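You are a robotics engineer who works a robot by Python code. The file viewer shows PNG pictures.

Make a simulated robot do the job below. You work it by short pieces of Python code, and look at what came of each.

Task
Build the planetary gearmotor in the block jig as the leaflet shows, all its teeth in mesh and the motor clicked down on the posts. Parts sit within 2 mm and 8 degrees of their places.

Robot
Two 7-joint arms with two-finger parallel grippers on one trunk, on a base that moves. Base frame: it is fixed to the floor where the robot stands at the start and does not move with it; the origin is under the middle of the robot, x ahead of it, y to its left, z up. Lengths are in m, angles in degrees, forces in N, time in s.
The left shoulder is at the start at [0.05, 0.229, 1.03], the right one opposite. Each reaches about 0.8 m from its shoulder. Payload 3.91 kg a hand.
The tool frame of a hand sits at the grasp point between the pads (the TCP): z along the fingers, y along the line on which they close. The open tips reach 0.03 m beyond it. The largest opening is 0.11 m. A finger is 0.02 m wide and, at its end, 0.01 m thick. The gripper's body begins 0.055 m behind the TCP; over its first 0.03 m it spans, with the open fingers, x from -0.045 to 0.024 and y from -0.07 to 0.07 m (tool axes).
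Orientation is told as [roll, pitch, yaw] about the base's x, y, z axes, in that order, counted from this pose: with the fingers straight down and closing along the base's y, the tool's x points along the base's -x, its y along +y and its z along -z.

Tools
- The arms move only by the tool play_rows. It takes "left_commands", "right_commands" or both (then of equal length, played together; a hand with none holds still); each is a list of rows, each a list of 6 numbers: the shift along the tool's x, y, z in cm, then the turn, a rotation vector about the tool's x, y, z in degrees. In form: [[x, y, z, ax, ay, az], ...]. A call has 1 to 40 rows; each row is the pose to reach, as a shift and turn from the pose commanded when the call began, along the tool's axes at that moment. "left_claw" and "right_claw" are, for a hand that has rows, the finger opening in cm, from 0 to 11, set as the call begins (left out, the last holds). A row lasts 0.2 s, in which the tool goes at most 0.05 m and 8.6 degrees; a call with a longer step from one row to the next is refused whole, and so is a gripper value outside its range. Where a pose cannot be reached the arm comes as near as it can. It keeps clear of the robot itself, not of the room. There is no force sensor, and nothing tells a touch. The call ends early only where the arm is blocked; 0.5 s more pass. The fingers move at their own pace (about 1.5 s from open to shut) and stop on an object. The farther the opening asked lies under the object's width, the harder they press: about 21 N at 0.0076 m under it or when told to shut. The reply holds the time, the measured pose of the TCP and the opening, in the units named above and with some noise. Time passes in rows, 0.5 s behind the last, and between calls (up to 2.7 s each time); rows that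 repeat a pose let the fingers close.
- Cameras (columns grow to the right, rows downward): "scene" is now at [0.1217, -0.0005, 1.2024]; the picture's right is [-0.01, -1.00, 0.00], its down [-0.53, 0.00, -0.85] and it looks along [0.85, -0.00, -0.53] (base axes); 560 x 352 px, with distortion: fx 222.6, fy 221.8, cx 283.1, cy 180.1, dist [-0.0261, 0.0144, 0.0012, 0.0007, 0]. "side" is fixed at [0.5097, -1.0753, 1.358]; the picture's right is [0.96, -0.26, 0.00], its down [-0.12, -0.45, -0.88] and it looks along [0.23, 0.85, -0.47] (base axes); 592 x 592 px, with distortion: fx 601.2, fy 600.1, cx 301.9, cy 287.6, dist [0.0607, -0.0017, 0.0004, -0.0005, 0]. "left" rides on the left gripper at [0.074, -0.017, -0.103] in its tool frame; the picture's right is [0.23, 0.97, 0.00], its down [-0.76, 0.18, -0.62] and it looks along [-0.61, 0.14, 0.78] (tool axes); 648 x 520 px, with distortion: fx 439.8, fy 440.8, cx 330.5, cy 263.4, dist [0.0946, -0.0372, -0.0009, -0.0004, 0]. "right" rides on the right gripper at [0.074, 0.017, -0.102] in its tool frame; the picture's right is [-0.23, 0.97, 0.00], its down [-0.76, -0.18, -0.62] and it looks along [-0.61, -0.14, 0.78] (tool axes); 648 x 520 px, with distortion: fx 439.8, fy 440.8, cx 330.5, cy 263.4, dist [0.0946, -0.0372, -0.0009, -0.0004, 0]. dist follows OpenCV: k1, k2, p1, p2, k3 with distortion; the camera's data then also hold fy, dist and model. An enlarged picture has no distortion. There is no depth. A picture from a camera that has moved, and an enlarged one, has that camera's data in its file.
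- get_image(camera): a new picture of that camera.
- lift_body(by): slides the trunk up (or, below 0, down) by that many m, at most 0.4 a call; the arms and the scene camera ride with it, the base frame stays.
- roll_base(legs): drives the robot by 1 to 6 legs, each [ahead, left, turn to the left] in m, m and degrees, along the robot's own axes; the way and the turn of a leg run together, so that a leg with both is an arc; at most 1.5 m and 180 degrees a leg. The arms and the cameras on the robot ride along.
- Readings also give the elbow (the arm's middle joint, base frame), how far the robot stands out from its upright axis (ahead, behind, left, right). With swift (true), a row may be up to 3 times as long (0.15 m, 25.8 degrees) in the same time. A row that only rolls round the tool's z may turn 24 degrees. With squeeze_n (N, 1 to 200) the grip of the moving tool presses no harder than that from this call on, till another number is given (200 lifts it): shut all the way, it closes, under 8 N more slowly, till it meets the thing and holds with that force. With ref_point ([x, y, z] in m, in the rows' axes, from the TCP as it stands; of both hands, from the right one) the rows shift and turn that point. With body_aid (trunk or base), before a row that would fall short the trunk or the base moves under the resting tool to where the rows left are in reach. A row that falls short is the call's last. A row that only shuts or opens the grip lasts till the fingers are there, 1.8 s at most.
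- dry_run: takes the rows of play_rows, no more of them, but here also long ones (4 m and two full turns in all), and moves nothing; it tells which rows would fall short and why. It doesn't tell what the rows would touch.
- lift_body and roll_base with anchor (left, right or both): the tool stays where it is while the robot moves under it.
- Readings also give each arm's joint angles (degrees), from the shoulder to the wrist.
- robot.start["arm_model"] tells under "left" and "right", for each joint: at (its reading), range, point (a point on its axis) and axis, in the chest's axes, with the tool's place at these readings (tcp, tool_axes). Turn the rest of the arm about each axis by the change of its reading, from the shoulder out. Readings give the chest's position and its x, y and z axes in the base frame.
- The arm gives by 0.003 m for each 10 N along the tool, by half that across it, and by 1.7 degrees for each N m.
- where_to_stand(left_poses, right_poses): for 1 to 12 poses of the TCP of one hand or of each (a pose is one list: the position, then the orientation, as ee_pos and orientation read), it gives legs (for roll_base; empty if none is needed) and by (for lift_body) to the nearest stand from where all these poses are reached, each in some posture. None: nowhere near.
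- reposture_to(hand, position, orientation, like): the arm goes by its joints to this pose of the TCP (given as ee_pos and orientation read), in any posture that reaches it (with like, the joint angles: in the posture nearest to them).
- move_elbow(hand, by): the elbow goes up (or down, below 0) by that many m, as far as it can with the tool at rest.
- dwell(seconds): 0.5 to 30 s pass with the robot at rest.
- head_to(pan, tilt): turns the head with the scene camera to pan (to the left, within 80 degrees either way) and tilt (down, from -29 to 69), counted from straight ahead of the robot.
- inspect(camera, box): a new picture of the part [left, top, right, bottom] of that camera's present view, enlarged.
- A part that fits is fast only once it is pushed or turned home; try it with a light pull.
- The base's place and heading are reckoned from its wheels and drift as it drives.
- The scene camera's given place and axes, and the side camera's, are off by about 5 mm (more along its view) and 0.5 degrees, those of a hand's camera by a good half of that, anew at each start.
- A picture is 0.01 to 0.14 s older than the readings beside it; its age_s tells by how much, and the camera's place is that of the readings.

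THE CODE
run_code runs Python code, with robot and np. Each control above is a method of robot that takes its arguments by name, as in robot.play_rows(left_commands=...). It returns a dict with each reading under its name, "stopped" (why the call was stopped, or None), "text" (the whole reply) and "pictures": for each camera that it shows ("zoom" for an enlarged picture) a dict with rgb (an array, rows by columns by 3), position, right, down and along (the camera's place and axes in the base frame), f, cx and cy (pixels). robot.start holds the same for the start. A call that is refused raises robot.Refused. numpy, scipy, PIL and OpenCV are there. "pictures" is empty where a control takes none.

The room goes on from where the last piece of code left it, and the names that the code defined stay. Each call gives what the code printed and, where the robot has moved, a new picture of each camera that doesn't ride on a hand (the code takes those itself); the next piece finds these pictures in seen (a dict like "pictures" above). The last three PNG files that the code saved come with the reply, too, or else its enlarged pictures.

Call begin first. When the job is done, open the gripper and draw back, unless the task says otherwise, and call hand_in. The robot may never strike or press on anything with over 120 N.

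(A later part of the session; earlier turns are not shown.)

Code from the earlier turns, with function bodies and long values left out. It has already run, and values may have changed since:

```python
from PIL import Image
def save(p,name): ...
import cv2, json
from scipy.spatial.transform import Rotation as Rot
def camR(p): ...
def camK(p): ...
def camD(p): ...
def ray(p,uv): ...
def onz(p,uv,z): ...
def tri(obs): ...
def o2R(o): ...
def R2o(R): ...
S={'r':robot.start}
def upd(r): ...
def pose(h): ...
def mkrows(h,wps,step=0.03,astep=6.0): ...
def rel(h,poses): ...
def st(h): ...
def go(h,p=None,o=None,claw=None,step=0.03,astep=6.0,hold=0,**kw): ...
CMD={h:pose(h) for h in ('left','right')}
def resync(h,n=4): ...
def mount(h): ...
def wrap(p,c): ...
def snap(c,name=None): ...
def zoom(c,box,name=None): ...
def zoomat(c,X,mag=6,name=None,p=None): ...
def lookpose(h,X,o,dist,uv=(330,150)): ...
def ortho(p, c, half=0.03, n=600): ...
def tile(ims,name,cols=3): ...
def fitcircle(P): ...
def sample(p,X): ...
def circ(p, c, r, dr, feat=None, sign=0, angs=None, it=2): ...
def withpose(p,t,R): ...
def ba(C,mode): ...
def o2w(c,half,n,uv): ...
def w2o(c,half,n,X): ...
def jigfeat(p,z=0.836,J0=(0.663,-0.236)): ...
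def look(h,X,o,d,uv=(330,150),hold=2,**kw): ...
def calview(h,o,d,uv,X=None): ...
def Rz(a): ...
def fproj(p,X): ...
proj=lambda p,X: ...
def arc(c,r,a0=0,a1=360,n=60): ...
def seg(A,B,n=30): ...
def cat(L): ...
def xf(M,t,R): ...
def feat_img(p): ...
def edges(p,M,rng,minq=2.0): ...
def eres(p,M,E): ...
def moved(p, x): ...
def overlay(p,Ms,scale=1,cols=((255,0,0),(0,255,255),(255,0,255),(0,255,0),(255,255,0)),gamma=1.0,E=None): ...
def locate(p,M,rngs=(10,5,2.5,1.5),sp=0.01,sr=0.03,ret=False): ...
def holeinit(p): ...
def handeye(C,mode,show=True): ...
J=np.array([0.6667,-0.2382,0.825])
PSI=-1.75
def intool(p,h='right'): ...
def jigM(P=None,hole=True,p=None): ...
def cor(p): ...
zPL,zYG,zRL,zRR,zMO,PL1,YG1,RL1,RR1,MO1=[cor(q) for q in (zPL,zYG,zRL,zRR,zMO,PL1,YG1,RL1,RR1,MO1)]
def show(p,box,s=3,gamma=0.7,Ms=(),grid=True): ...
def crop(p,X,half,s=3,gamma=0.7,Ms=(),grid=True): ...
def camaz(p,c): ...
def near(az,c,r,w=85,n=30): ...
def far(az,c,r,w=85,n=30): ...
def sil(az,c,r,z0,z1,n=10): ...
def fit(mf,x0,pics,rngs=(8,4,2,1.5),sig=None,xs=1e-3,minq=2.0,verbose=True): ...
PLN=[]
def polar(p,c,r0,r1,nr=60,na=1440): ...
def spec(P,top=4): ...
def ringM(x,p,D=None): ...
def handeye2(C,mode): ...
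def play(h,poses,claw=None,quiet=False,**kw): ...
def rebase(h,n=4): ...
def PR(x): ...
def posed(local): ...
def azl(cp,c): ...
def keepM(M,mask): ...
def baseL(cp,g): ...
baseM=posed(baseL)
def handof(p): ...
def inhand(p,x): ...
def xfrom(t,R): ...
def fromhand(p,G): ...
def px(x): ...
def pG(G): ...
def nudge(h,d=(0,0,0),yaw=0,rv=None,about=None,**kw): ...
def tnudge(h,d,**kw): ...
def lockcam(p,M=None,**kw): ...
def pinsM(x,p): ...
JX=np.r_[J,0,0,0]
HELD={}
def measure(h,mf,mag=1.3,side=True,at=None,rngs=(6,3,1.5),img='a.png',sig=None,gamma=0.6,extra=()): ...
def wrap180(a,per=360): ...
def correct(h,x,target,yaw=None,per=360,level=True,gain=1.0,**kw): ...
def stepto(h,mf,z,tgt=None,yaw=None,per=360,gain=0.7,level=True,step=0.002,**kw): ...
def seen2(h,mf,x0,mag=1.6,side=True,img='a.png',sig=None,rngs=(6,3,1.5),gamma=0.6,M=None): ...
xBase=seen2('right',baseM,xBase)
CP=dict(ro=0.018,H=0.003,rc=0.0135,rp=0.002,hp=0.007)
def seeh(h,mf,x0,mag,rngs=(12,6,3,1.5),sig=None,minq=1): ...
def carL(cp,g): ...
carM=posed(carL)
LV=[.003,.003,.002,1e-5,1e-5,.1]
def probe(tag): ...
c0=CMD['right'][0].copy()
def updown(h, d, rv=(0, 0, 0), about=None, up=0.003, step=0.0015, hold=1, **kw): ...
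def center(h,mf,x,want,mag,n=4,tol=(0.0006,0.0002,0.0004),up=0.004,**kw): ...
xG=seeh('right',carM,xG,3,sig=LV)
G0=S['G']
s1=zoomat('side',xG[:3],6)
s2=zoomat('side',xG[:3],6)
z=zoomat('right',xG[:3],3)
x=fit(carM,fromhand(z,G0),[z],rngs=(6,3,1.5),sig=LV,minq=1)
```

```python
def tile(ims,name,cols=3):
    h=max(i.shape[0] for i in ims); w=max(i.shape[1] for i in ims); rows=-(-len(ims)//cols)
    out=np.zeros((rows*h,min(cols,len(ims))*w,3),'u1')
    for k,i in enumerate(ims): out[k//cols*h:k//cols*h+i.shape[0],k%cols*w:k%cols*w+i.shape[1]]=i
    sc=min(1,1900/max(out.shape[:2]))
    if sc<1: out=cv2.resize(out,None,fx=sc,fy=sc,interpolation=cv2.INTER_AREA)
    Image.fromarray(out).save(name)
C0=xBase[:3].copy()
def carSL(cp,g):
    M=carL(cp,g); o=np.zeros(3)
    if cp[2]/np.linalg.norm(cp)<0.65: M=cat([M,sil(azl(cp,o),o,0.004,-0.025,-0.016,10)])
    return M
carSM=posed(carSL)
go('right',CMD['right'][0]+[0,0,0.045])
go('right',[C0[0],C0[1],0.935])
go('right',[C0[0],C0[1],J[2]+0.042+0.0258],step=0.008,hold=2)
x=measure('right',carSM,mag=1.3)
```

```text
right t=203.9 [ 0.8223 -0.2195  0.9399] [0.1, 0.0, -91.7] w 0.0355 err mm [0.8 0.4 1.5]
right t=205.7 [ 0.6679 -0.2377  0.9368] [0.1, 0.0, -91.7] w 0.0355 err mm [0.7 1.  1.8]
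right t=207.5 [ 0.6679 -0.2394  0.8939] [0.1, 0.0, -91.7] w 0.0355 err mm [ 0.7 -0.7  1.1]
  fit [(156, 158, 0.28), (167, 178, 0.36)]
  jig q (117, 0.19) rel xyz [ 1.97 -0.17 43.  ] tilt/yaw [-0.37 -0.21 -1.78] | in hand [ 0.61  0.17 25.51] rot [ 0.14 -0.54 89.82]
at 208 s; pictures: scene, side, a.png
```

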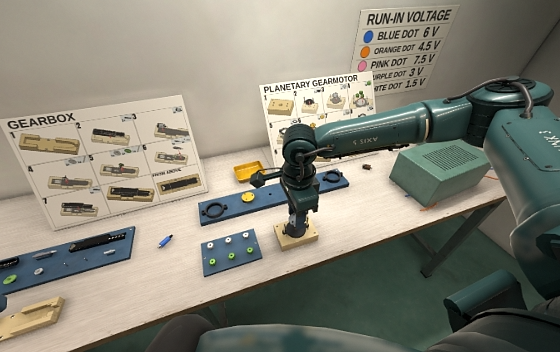

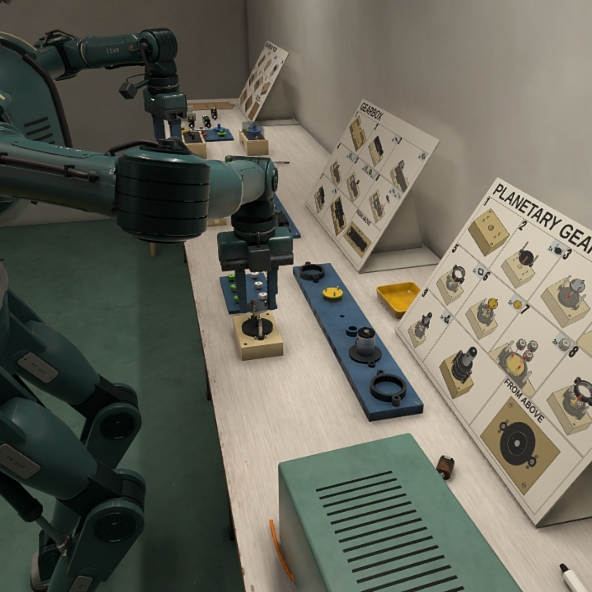

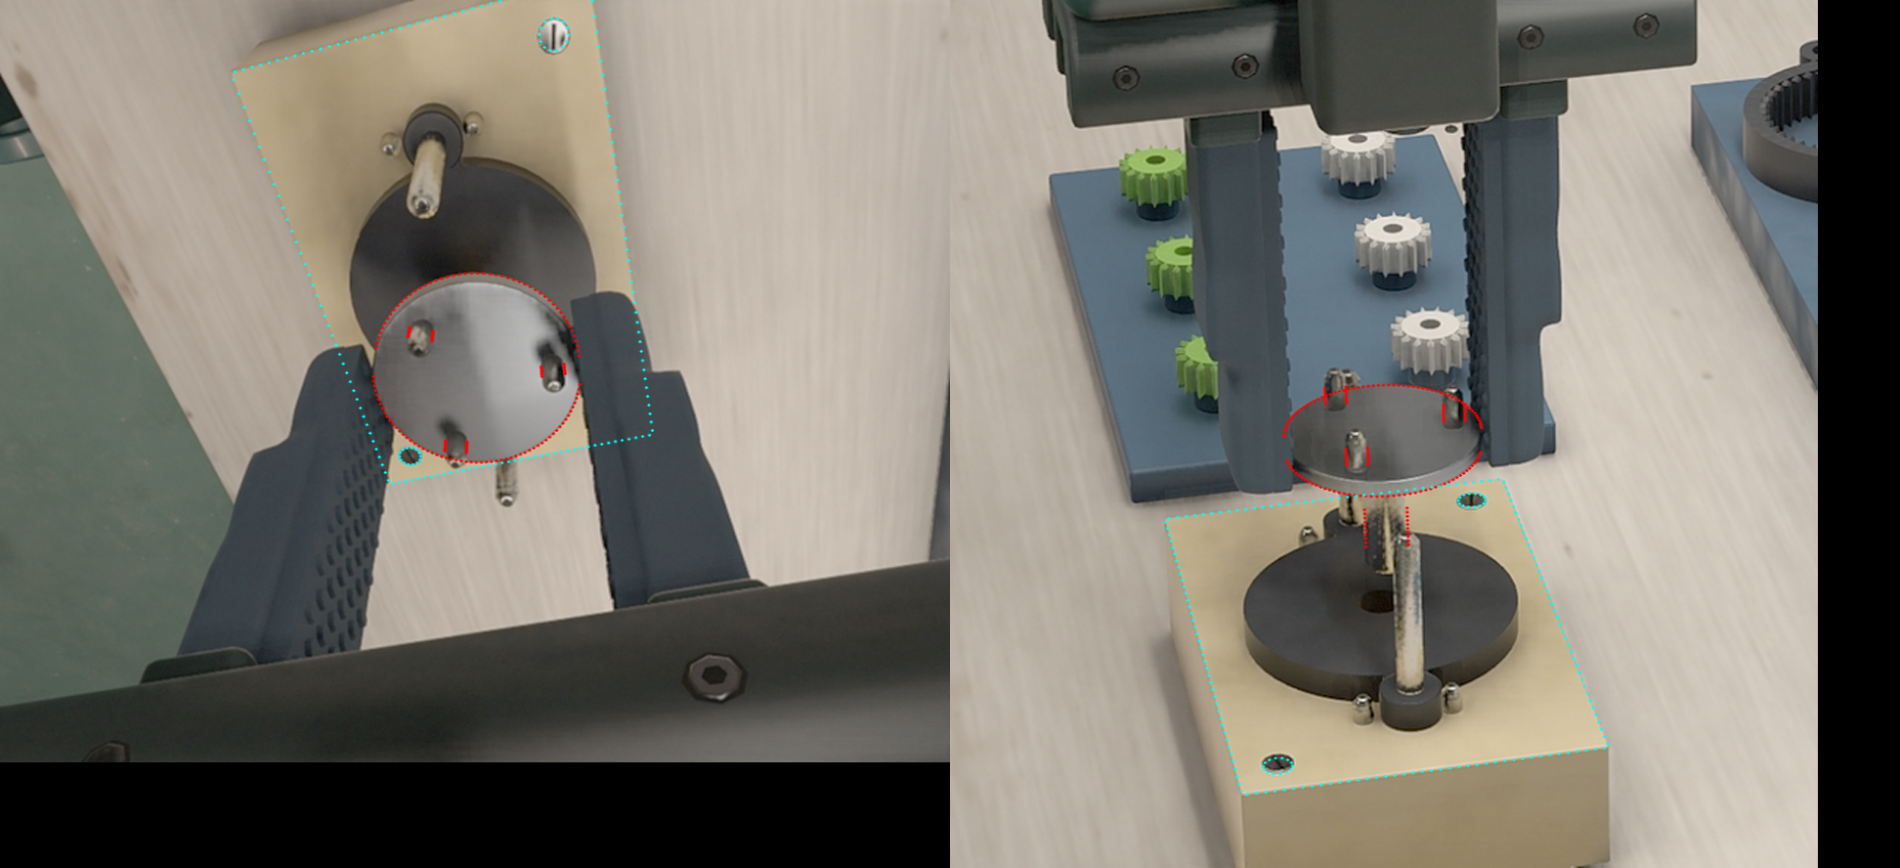

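```python
def approach(h,d,rv=(0,0,0),about=None,off=(0.0015,0.0015,0.005),down=0.003,hold=1,**kw):
    # shift by d; always come in from the same side, then straight down
    p,R=CMD[h]; a=p if about is None else np.array(about); Q=Rot.from_rotvec(rv).as_matrix(); R2=Q@R
    p2=a+Q@(p-a)+np.array(d,float); p1=p2+np.array(off); pm=p2+[0,0,down]
    poses=mkrows(h,[(p1,R2)],0.01)+[(p1,R2),((p1+pm)/2,R2),(pm,R2),(pm+(p2-pm)/3,R2),(pm+(p2-pm)*2/3,R2),(p2,R2)]
    return play(h,poses+[poses[-1]]*hold,quiet=True,**kw)
def servo(h,mf,tgt,z,yaw=None,per=360,n=5,tol=0.00025,ytol=0.3,level=0.0,off=(0.0015,0.0015,0.005),**kw):
    for i in range(n):
        x=S['x']; d=np.r_[np.array(tgt[:2])-x[:2],J[2]+z-x[2]]; dy=0 if yaw is None else wrap180(yaw-np.degrees(x[5]),per)
        if i>0 and np.hypot(*d[:2])<tol and abs(d[2])<0.0008 and abs(dy)<ytol: break
        g=1.0 if i<2 else 0.7
        approach(h,d*g,rv=(-x[3]*level,-x[4]*level,np.radians(dy)*g),about=CMD[h][0]+CMD[h][1]@HELD[h][0],off=off)
        measure(h,mf,**kw)
    return S['x']
HELD['right']=(S['G'][0],G0[1])
x=servo('right',carSM,C0,0.0365,yaw=PSI,per=120,sig=[.002]*3+[.002,.002,.05])
```

```text
fit [(157, 158, 0.41), (171, 178, 0.29)]
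  jig q (116, 0.17) rel xyz [-0.42 -0.69 36.48] tilt/yaw [-0.27 -0.01 -1.41] | in hand [ 0.63  0.06 25.58] rot [-0.07 -0.46 90.16]
  fit [(155, 158, 0.3), (166, 178, 0.27)]
  jig q (117, 0.17) rel xyz [ 0.56 -0.75 37.98] tilt/yaw [-0.33  0.13 -2.03] | in hand [ 0.65  0.11 25.51] rot [-0.26 -0.44 90.  ]
  fit [(156, 158, 0.38), (168, 178, 0.33)]
  jig q (119, 0.16) rel xyz [ 0.71 -0.06 35.77] tilt/yaw [-0.36  0.03 -1.27] | in hand [ 0.87  0.09 25.09] rot [-0.09  0.   90.32]
  fit [(154, 158, 0.33), (171, 178, 0.3)]
  jig q (118, 0.15) rel xyz [ 0.25 -0.99 36.52] tilt/yaw [-0.32  0.02 -1.92] | in hand [ 0.64  0.11 25.53] rot [-0.07 -0.4  90.14]
  fit [(155, 158, 0.3), (172, 178, 0.34)]
  jig q (120, 0.16) rel xyz [ 1.01  0.48 35.81] tilt/yaw [-0.38 -0.04 -1.84] | in hand [ 0.88  0.13 25.06] rot [-0.06  0.01 90.25]
at 217 s; pictures: scene, side, a.png
```

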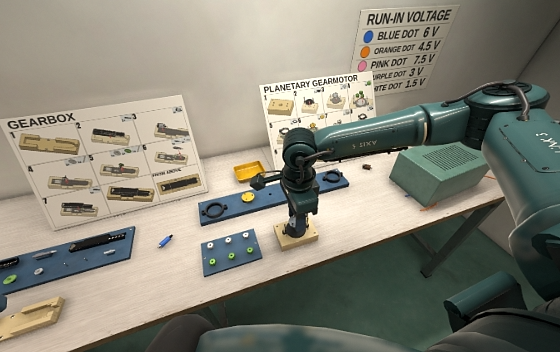

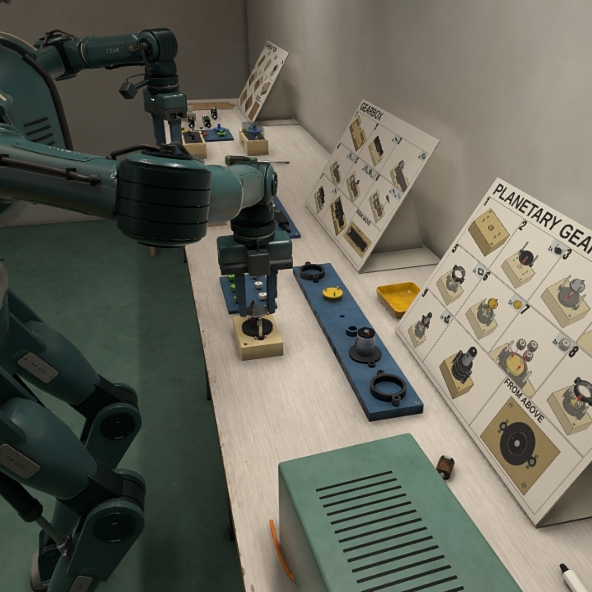

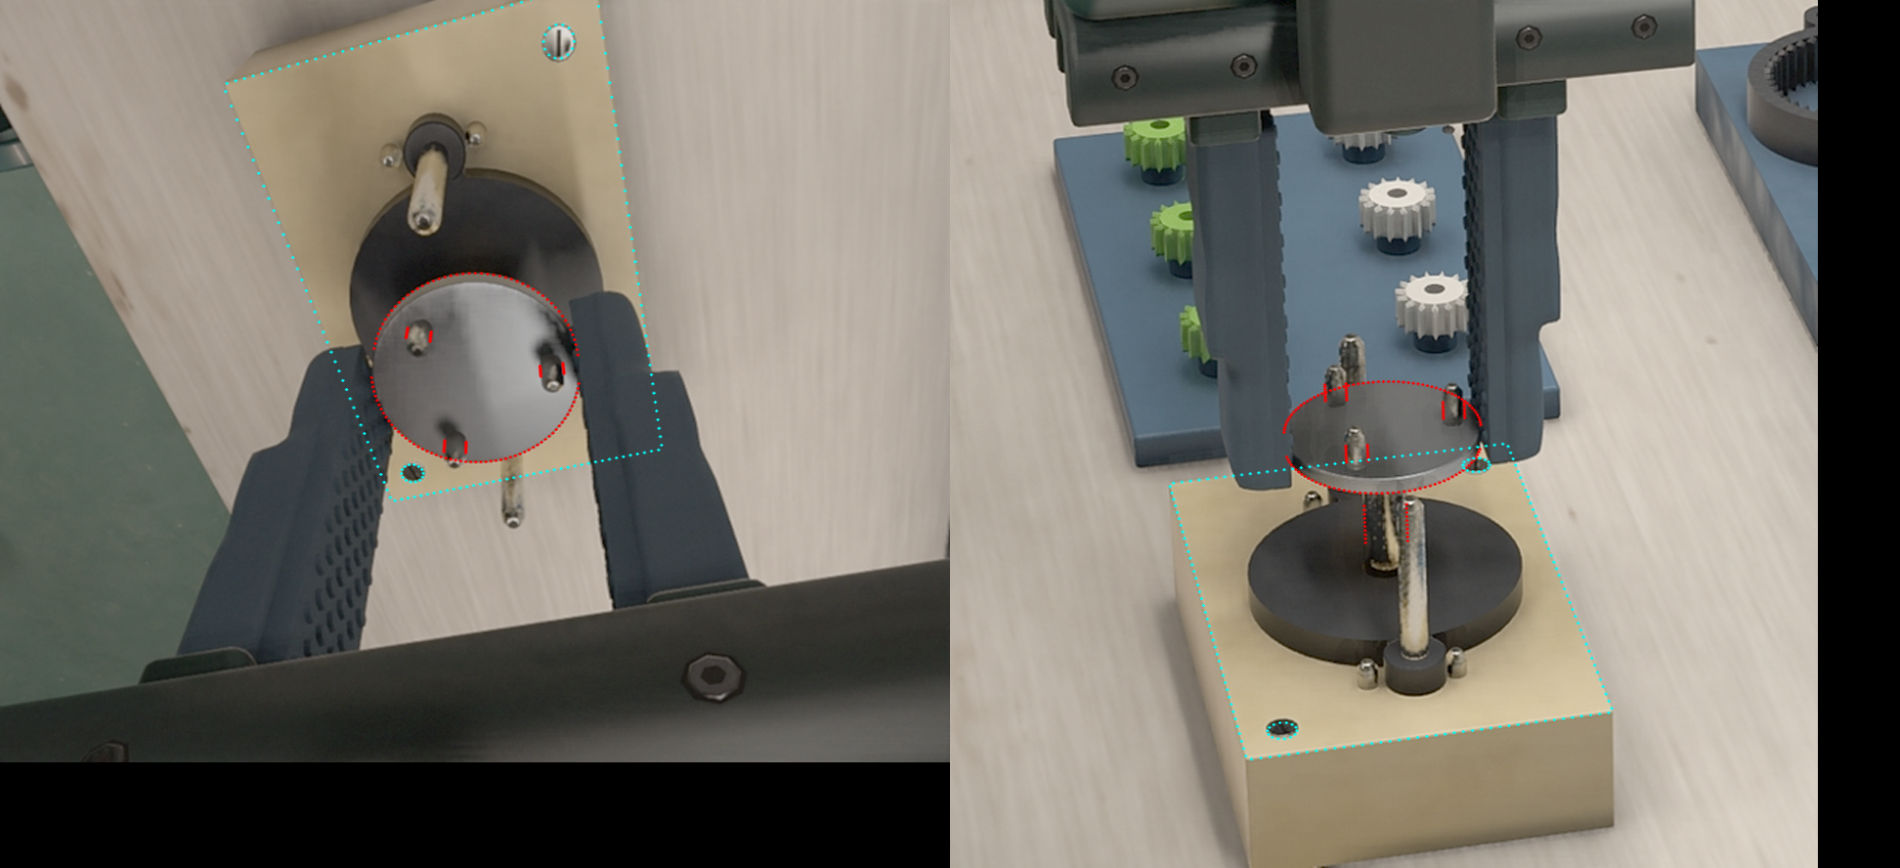

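```python
def handpos(h='right',mag=1.3):
    p=snap(h); z=zoomat(h,J+[0,0,0.02],mag,p=p); zl=lockcam(z,rngs=(8,4,2,1.5),sp=0.001,sr=0.003); x=fromhand(zl,HELD[h]); return x
nudge('right',[0,0,0.004],quiet=True)
def pr(tag):
    x=handpos(); print('%-10s'%tag,px(x-JX),S['r']['right_joint angles'],S['r']['chest position'])
for i in range(4): approach('right',[0,0,0]); pr('same')
def slowapp(h,d=(0,0,0),off=(0,0,0.006),n=10,hold=1):
    p,R=CMD[h]; p2=p+np.array(d); p1=p2+np.array(off)
    poses=[(p1,R),(p1,R)]+[(p2+(p1-p2)*(1-i/n)**2,R) for i in range(1,n+1)]
    play(h,poses+[poses[-1]]*hold,quiet=True)
for i in range(4): slowapp('right'); pr('slow')
for i in range(4): slowapp('right',off=(0.004,0.004,0.006)); pr('slowdiag')
```

```text
same       xyz [ 0.78 -0.14 40.19] tilt/yaw [ 0.1  -0.   -2.09] [91.0, 46.0, -105.4, 111.3, -94.8, 76.1, -21.7] [0.2489, -0.0602, 1.1558]
same       xyz [ 1.21 -0.44 41.12] tilt/yaw [ 0.09 -0.01 -2.1 ] [91.0, 46.1, -105.2, 111.2, -94.8, 76.2, -21.8] [0.2489, -0.0602, 1.1558]
same       xyz [ 0.74 -0.43 40.04] tilt/yaw [ 0.07 -0.   -2.07] [90.8, 46.1, -105.2, 111.3, -94.9, 76.2, -21.7] [0.2489, -0.0602, 1.1558]
same       xyz [ 0.67 -0.7  40.21] tilt/yaw [ 0.05 -0.01 -2.05] [90.7, 46.2, -105.1, 111.3, -95.0, 76.3, -21.7] [0.2489, -0.0602, 1.1558]
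slow       xyz [ 1.15  0.29 40.37] tilt/yaw [ 0.15 -0.01 -2.09] [90.6, 46.0, -104.9, 111.2, -95.0, 76.4, -21.7] [0.2489, -0.0602, 1.1558]
slow       xyz [ 1.08 -0.13 39.99] tilt/yaw [ 0.14 -0.02 -2.06] [90.5, 46.1, -104.8, 111.2, -95.1, 76.4, -21.7] [0.2489, -0.0602, 1.1558]
slow       xyz [ 1.   -0.16 40.51] tilt/yaw [ 0.12 -0.01 -2.09] [90.4, 46.2, -104.6, 111.2, -95.1, 76.6, -21.7] [0.2489, -0.0602, 1.1558]
slow       xyz [ 0.77 -1.19 40.72] tilt/yaw [ 0.13 -0.02 -2.07] [90.3, 46.4, -104.5, 111.3, -95.1, 76.6, -21.9] [0.2488, -0.0602, 1.1558]
slowdiag   xyz [ 0.61 -0.42 40.94] tilt/yaw [ 0.16  0.02 -2.08] [90.2, 46.3, -104.3, 111.4, -95.2, 76.8, -21.7] [0.2489, -0.0602, 1.1558]
slowdiag   xyz [ 0.62 -0.94 40.12] tilt/yaw [ 0.12 -0.   -2.07] [90.0, 46.4, -104.2, 111.3, -95.3, 76.8, -21.8] [0.2488, -0.0602, 1.1558]
slowdiag   xyz [ 0.92 -0.6  40.08] tilt/yaw [ 0.1   0.03 -2.08] [89.9, 46.3, -104.1, 111.3, -95.4, 76.9, -21.8] [0.2489, -0.0602, 1.1558]
slowdiag   xyz [ 1.03 -0.35 40.45] tilt/yaw [ 0.09  0.02 -2.07] [89.8, 46.3, -103.9, 111.2, -95.4, 77.0, -21.8] [0.2489, -0.0602, 1.1558]
at 245 s; pictures: scene, side, 497_zoom.png, 500_zoom.png, 503_zoom.png
```

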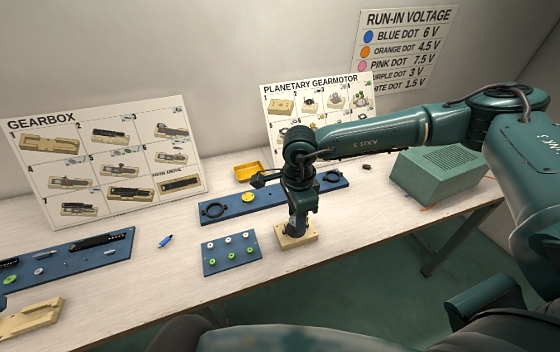

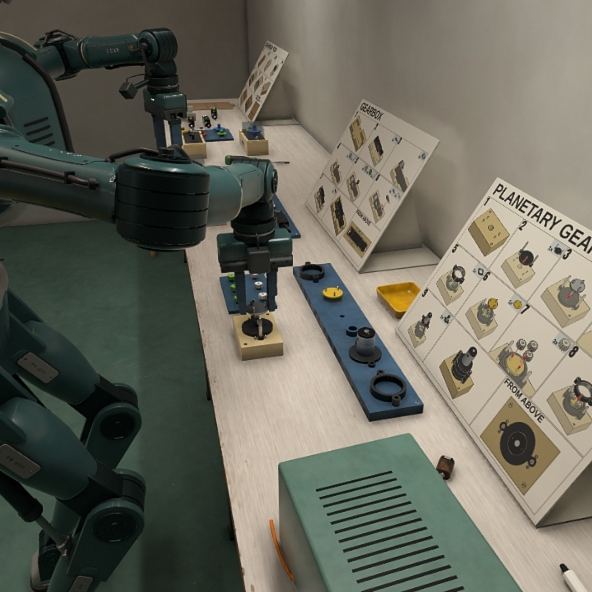

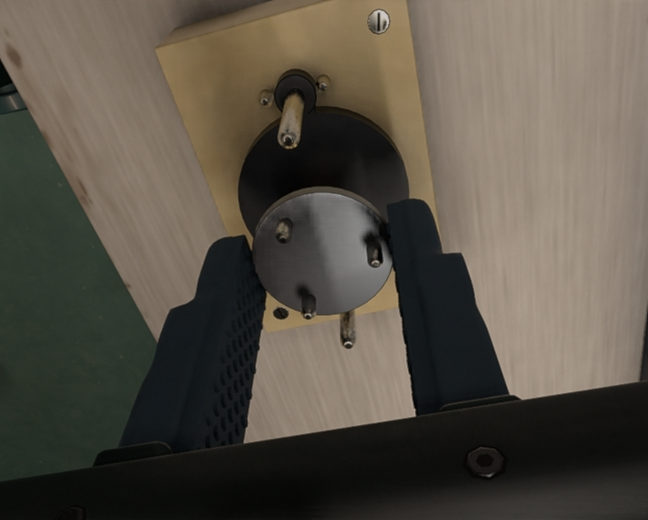

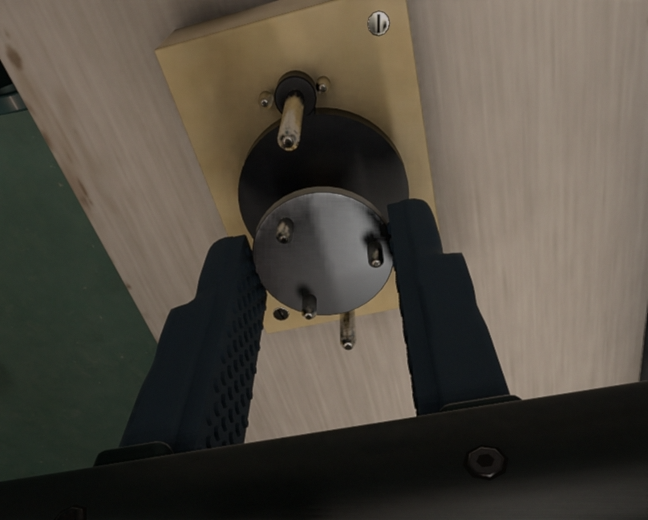

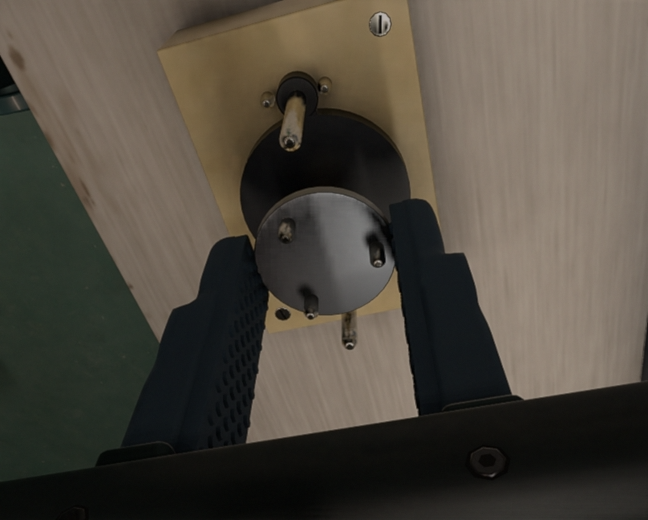

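```python
BIAS={'right':[], 'left':[]}
def partcmd(h): return CMD[h][0]+CMD[h][1]@HELD[h][0]
def note(h,x): BIAS[h].append(x[:3]-partcmd(h))
def bias(h): return np.mean(BIAS[h][-6:],0)
def down(h,tgt,z,step=0.002,yaw=0,hold=1,**kw):
    # put the held part at tgt (xy), z above the jig top, using the averaged bias
    want=np.r_[tgt[0],tgt[1],J[2]+z]-bias(h); p,R=CMD[h]; R2=Rz(yaw)@R; p2=want-R2@HELD[h][0]
    p1=p2.copy(); p1[2]=max(p[2],p2[2])
    wp=[(p1,R2),(p2,R2)] if np.linalg.norm((p1-p)[:2])>0.0006 or abs(yaw)>0.5 else [(p2,R2)]
    poses=mkrows(h,wp,step); return play(h,poses+[poses[-1]]*hold,quiet=True,**kw)
BIAS['right']=[J+np.array([0.00088,-0.00043,0.0404])-partcmd('right')]*5
SG=[.002]*3+[.002,.002,.05]
for z in (0.036,0.032,0.028):
    down('right',C0,z); x=measure('right',carSM,sig=SG)
    if abs(x[2]-J[2]-z)>0.0015 or abs(S['G'][0][2]-HELD['right'][0][2])>0.001: print('hold on'); break
```

```text
fit [(157, 158, 0.42), (169, 178, 0.24)]
  jig q (115, 0.19) rel xyz [ 0.89 -0.53 36.37] tilt/yaw [-0.26  0.05 -2.18] | in hand [ 0.57  0.14 25.63] rot [-0.08 -0.4  89.89]
  fit [(154, 158, 0.38), (168, 178, 0.38)]
  jig q (122, 0.17) rel xyz [ 0.99 -0.07 32.29] tilt/yaw [-0.36  0.01 -1.86] | in hand [ 0.88  0.14 25.07] rot [-0.04 -0.03 90.21]
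  fit [(158, 158, 0.37), (165, 178, 0.38)]
  jig q (119, 0.17) rel xyz [ 1.02 -0.08 27.94] tilt/yaw [-0.25  0.01 -2.08] | in hand [ 0.85  0.12 25.15] rot [-0.07  0.03 90.02]
at 248 s; pictures: scene, side, a.png
```

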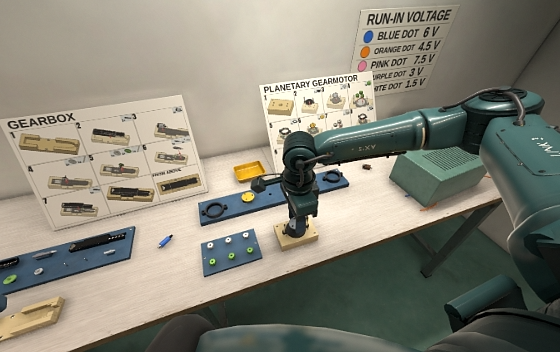

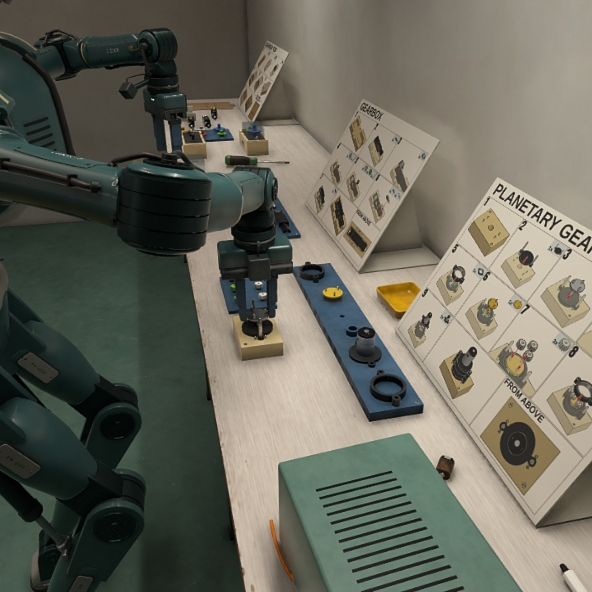

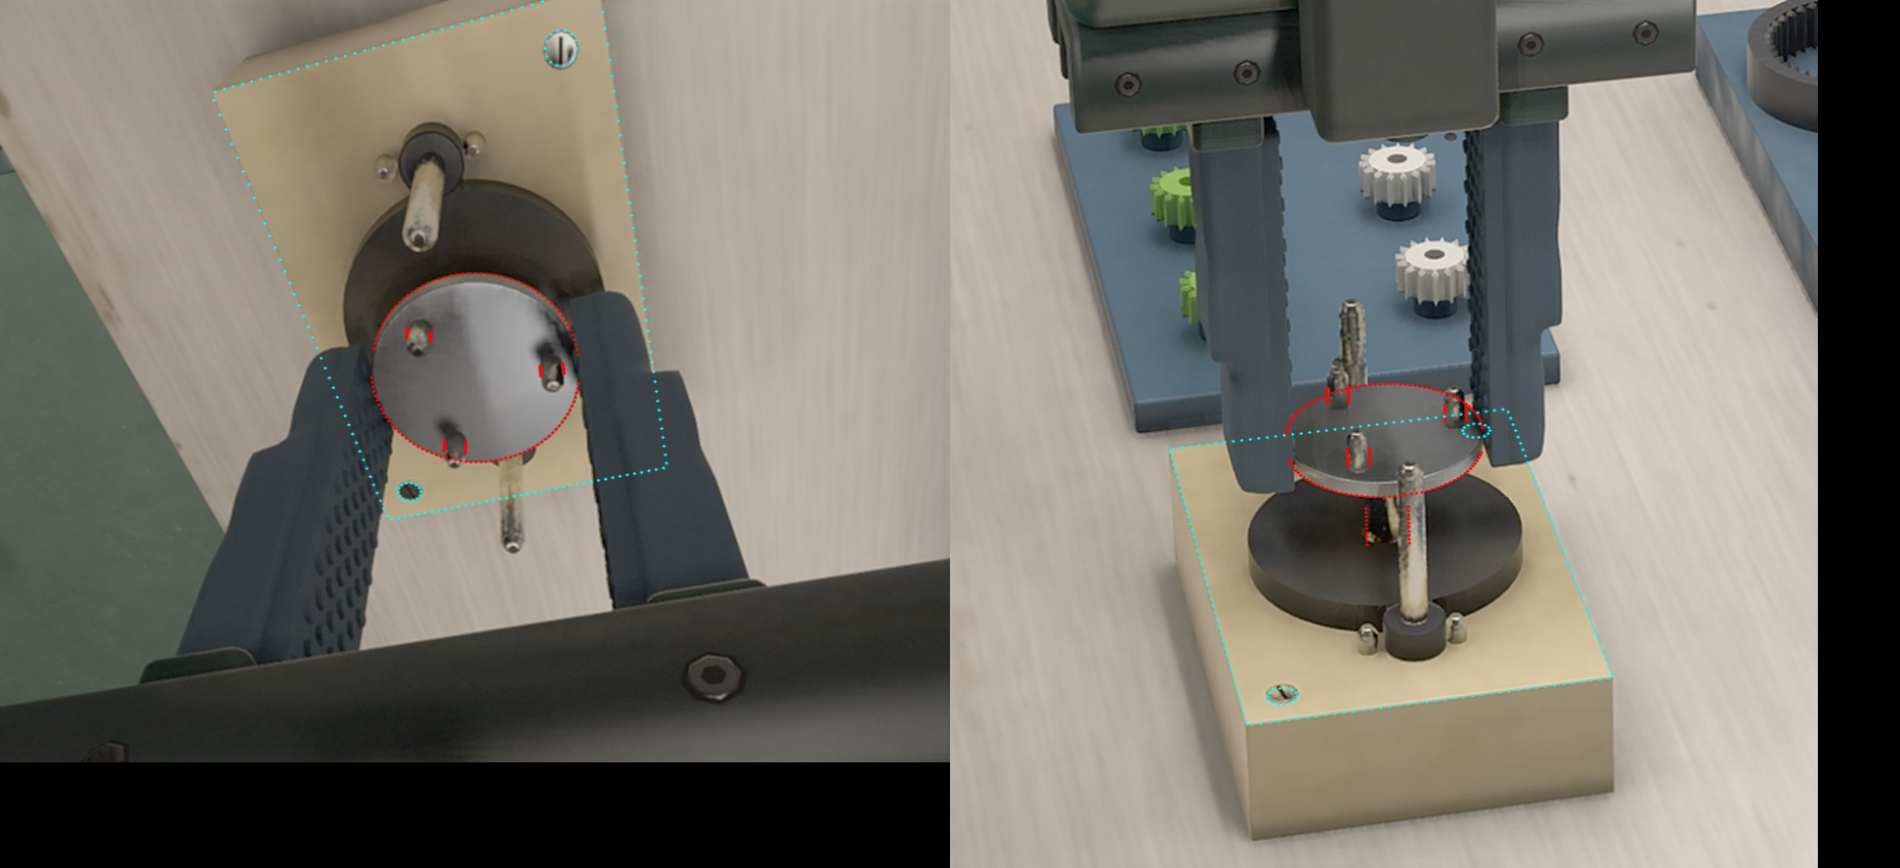

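```python
for i in range(3): note('right',x)
T0=J+np.array([0.0002,-0.0003,0])
down('right',T0,0.020); x=measure('right',carM,sig=SG,img=None)
down('right',T0,0.0122); x=measure('right',carM,sig=SG,img=None)
go('right',claw=4.6,hold=3)
nudge('right',[0,0,0.05],step=0.01,hold=1)
xBase=seen2('right',baseM,xBase,img=None)
x0=x.copy(); x0[2]=J[2]+0.0095
xG=seen2('right',carM,x0,mag=1.6,sig=[.002]*3+[.01,.01,.05],rngs=(8,4,2))
```

```text
fit [(158, 158, 0.26), (149, 158, 0.23)]
  jig q (125, 0.15) rel xyz [ 0.08 -0.01 19.64] tilt/yaw [-0.16  0.15 -1.68] | in hand [ 0.76  0.09 25.36] rot [-0.19 -0.11 90.37]
  fit [(150, 158, 0.23), (146, 158, 0.23)]
  jig q (133, 0.15) rel xyz [-0.81 -0.15 11.68] tilt/yaw [-0.09 -0.02 -2.08] | in hand [ 0.61  0.09 25.46] rot [-0.09 -0.13 89.98]
right t=251.3 [ 0.6653 -0.2395  0.8629] [0.1, 0.0, -92.1] w 0.0457 err mm [-0.6 -1.   1.3]
right t=252.7 [ 0.6666 -0.2387  0.9133] [0.1, 0.0, -92.1] w 0.0457 err mm [ 0.7 -0.2  1.7]
  fit [(232, 256, 0.31), (247, 256, 0.25)]
  jig q (137, 0.09) rel xyz [-0.44 -0.2   6.24] tilt/yaw [ -0.13   0.06 178.25] []
  fit [(133, 158, 0.73), (138, 158, 0.28)]
  jig q (134, 0.08) rel xyz [-0.52  0.57 11.08] tilt/yaw [-1.71 -0.78 -2.14] []
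at 253 s; pictures: scene, side, a.png
```

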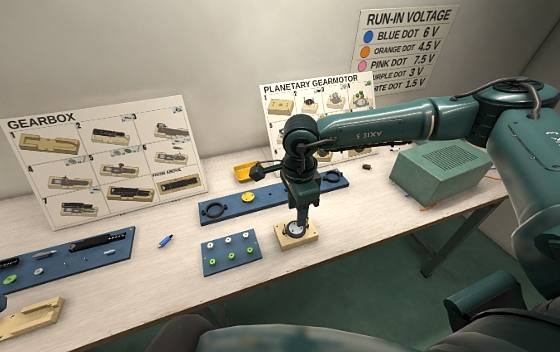

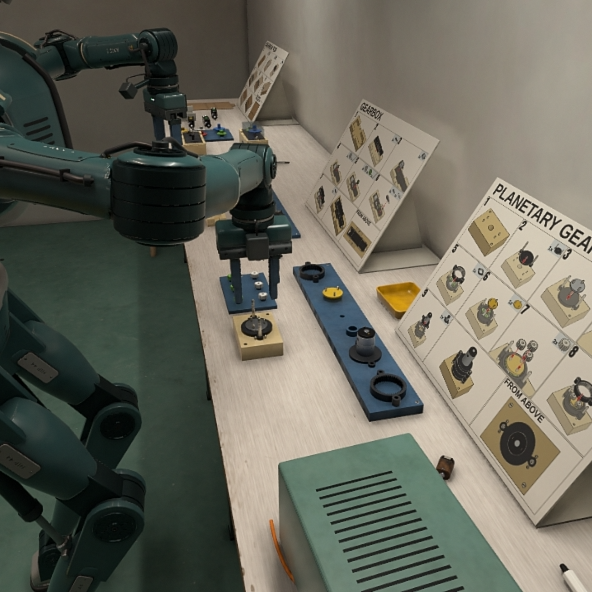

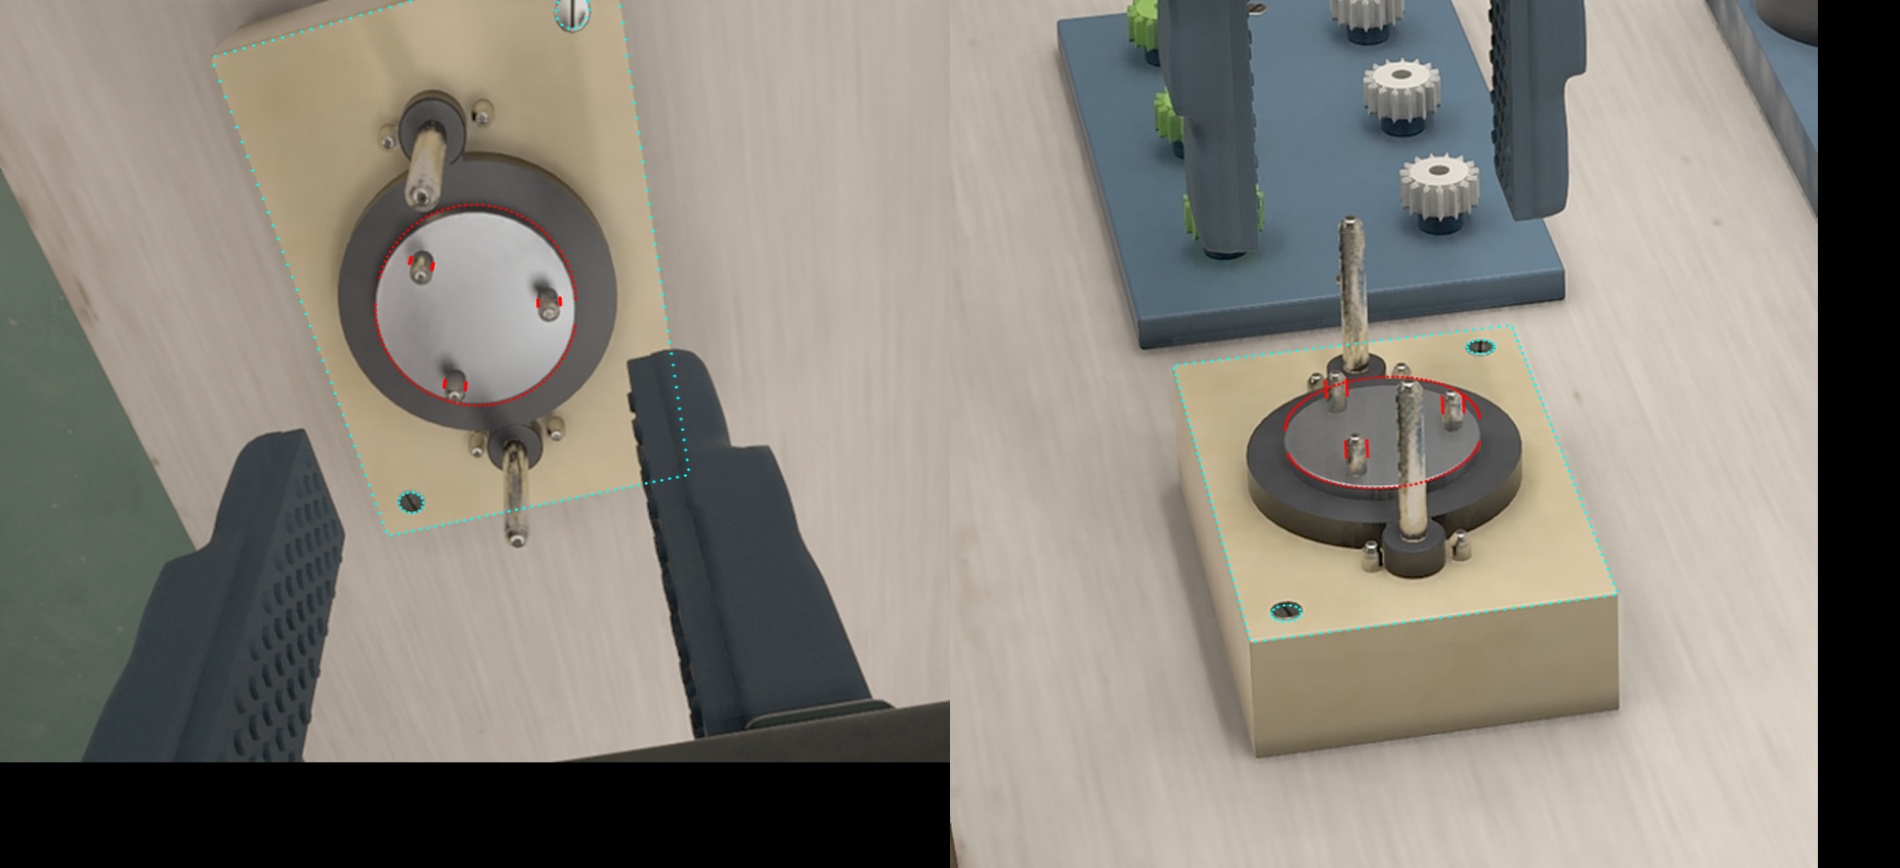

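```python
def shot(h,X,mag=3.5,wide=1.3,M=None,at=None):
    p=snap(h); z=zoomat(h,J+[0,0,0.005] if at is None else at,wide,p=p); zl=lockcam(z,M,rngs=(8,4,2,1.5),sp=0.001,sr=0.003)
    n=zoomat(h,X,mag,p=withpose(p,zl['position'],camR(zl))); S['wide']=zl
    return withpose(n,zl['position'],camR(zl))
def carTL(cp,g):
    P=dict(CP); o=np.zeros(3); az=azl(cp,o)
    L=[far(az,o,P['ro'],90,60),near(az,o-[0,0,0.0002],P['ro']-0.0001,80,50)]
    for k in range(3):
        e=Rz(120*k)@np.array([P['rc'],0,0]); a=azl(cp,e); L+=[sil(a,e,P['rp'],0.0005,0.0045,8)]
    return cat(L)
carTM=posed(carTL)
n=shot('right',J+[0,0,0.01],3.5); s=zoomat('side',J+[0,0,0.01],6)
x0=np.r_[xBase[:2],J[2]+0.0093,0,0,np.radians(-2.1)]
xG=fit(carTM,x0,[n,s],rngs=(4,2,1.5),sig=[.001]*3+[.003,.003,.05],minq=1); print(px(xG-JX))
tile([overlay(n,[carTM(xG,n)],1.4),crop(s,xG[:3],0.035,4,0.6,[carTM(xG,s)])],'a.png')
```

```text
fit [(158, 158, 0.3), (154, 158, 0.45)]
xyz [-0.79 -0.35  9.04] tilt/yaw [ 0.96  0.01 -2.25]
at 253 s; pictures: a.png
```

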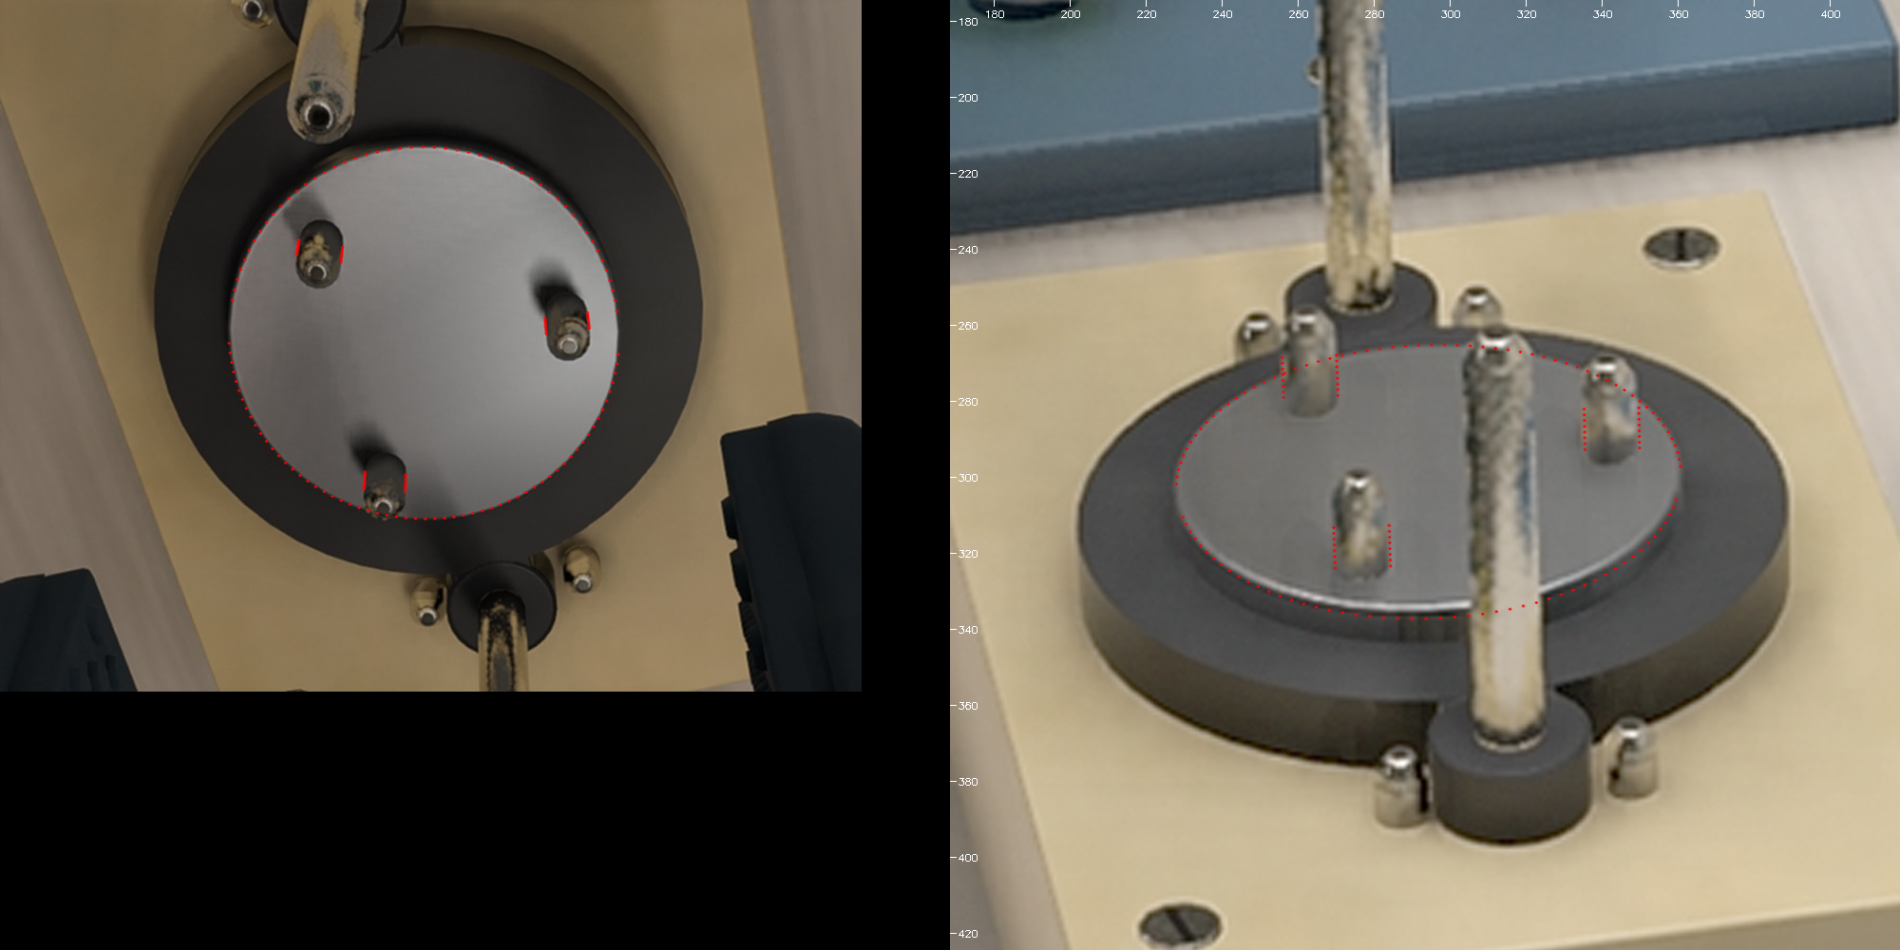

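```python
nudge('right',[0,0,0.01],quiet=True)
go('right',[PLN[0][0],PLN[0][1],0.92],[0,0,-91.75],claw=3.0)
go('right',[PLN[0][0],PLN[0][1],0.862],step=0.012,hold=1)
z=zoomat('right',PLN[0],6); 
zr=zRR
tile([overlay(z,[],1.4,gamma=0.7),ortho(z,PLN[0],0.012,720)],'a.png')
```

```text
right t=254.9 [ 0.6565 -0.1126  0.9202] [0.0, -0.3, -91.9] w 0.0299 err mm [-0.3  0.7  0.2]
right t=256.3 [ 0.6581 -0.1147  0.863 ] [0.0, -0.3, -91.9] w 0.0299 err mm [ 1.3 -1.4  1. ]
at 256 s; pictures: scene, side, a.png
```

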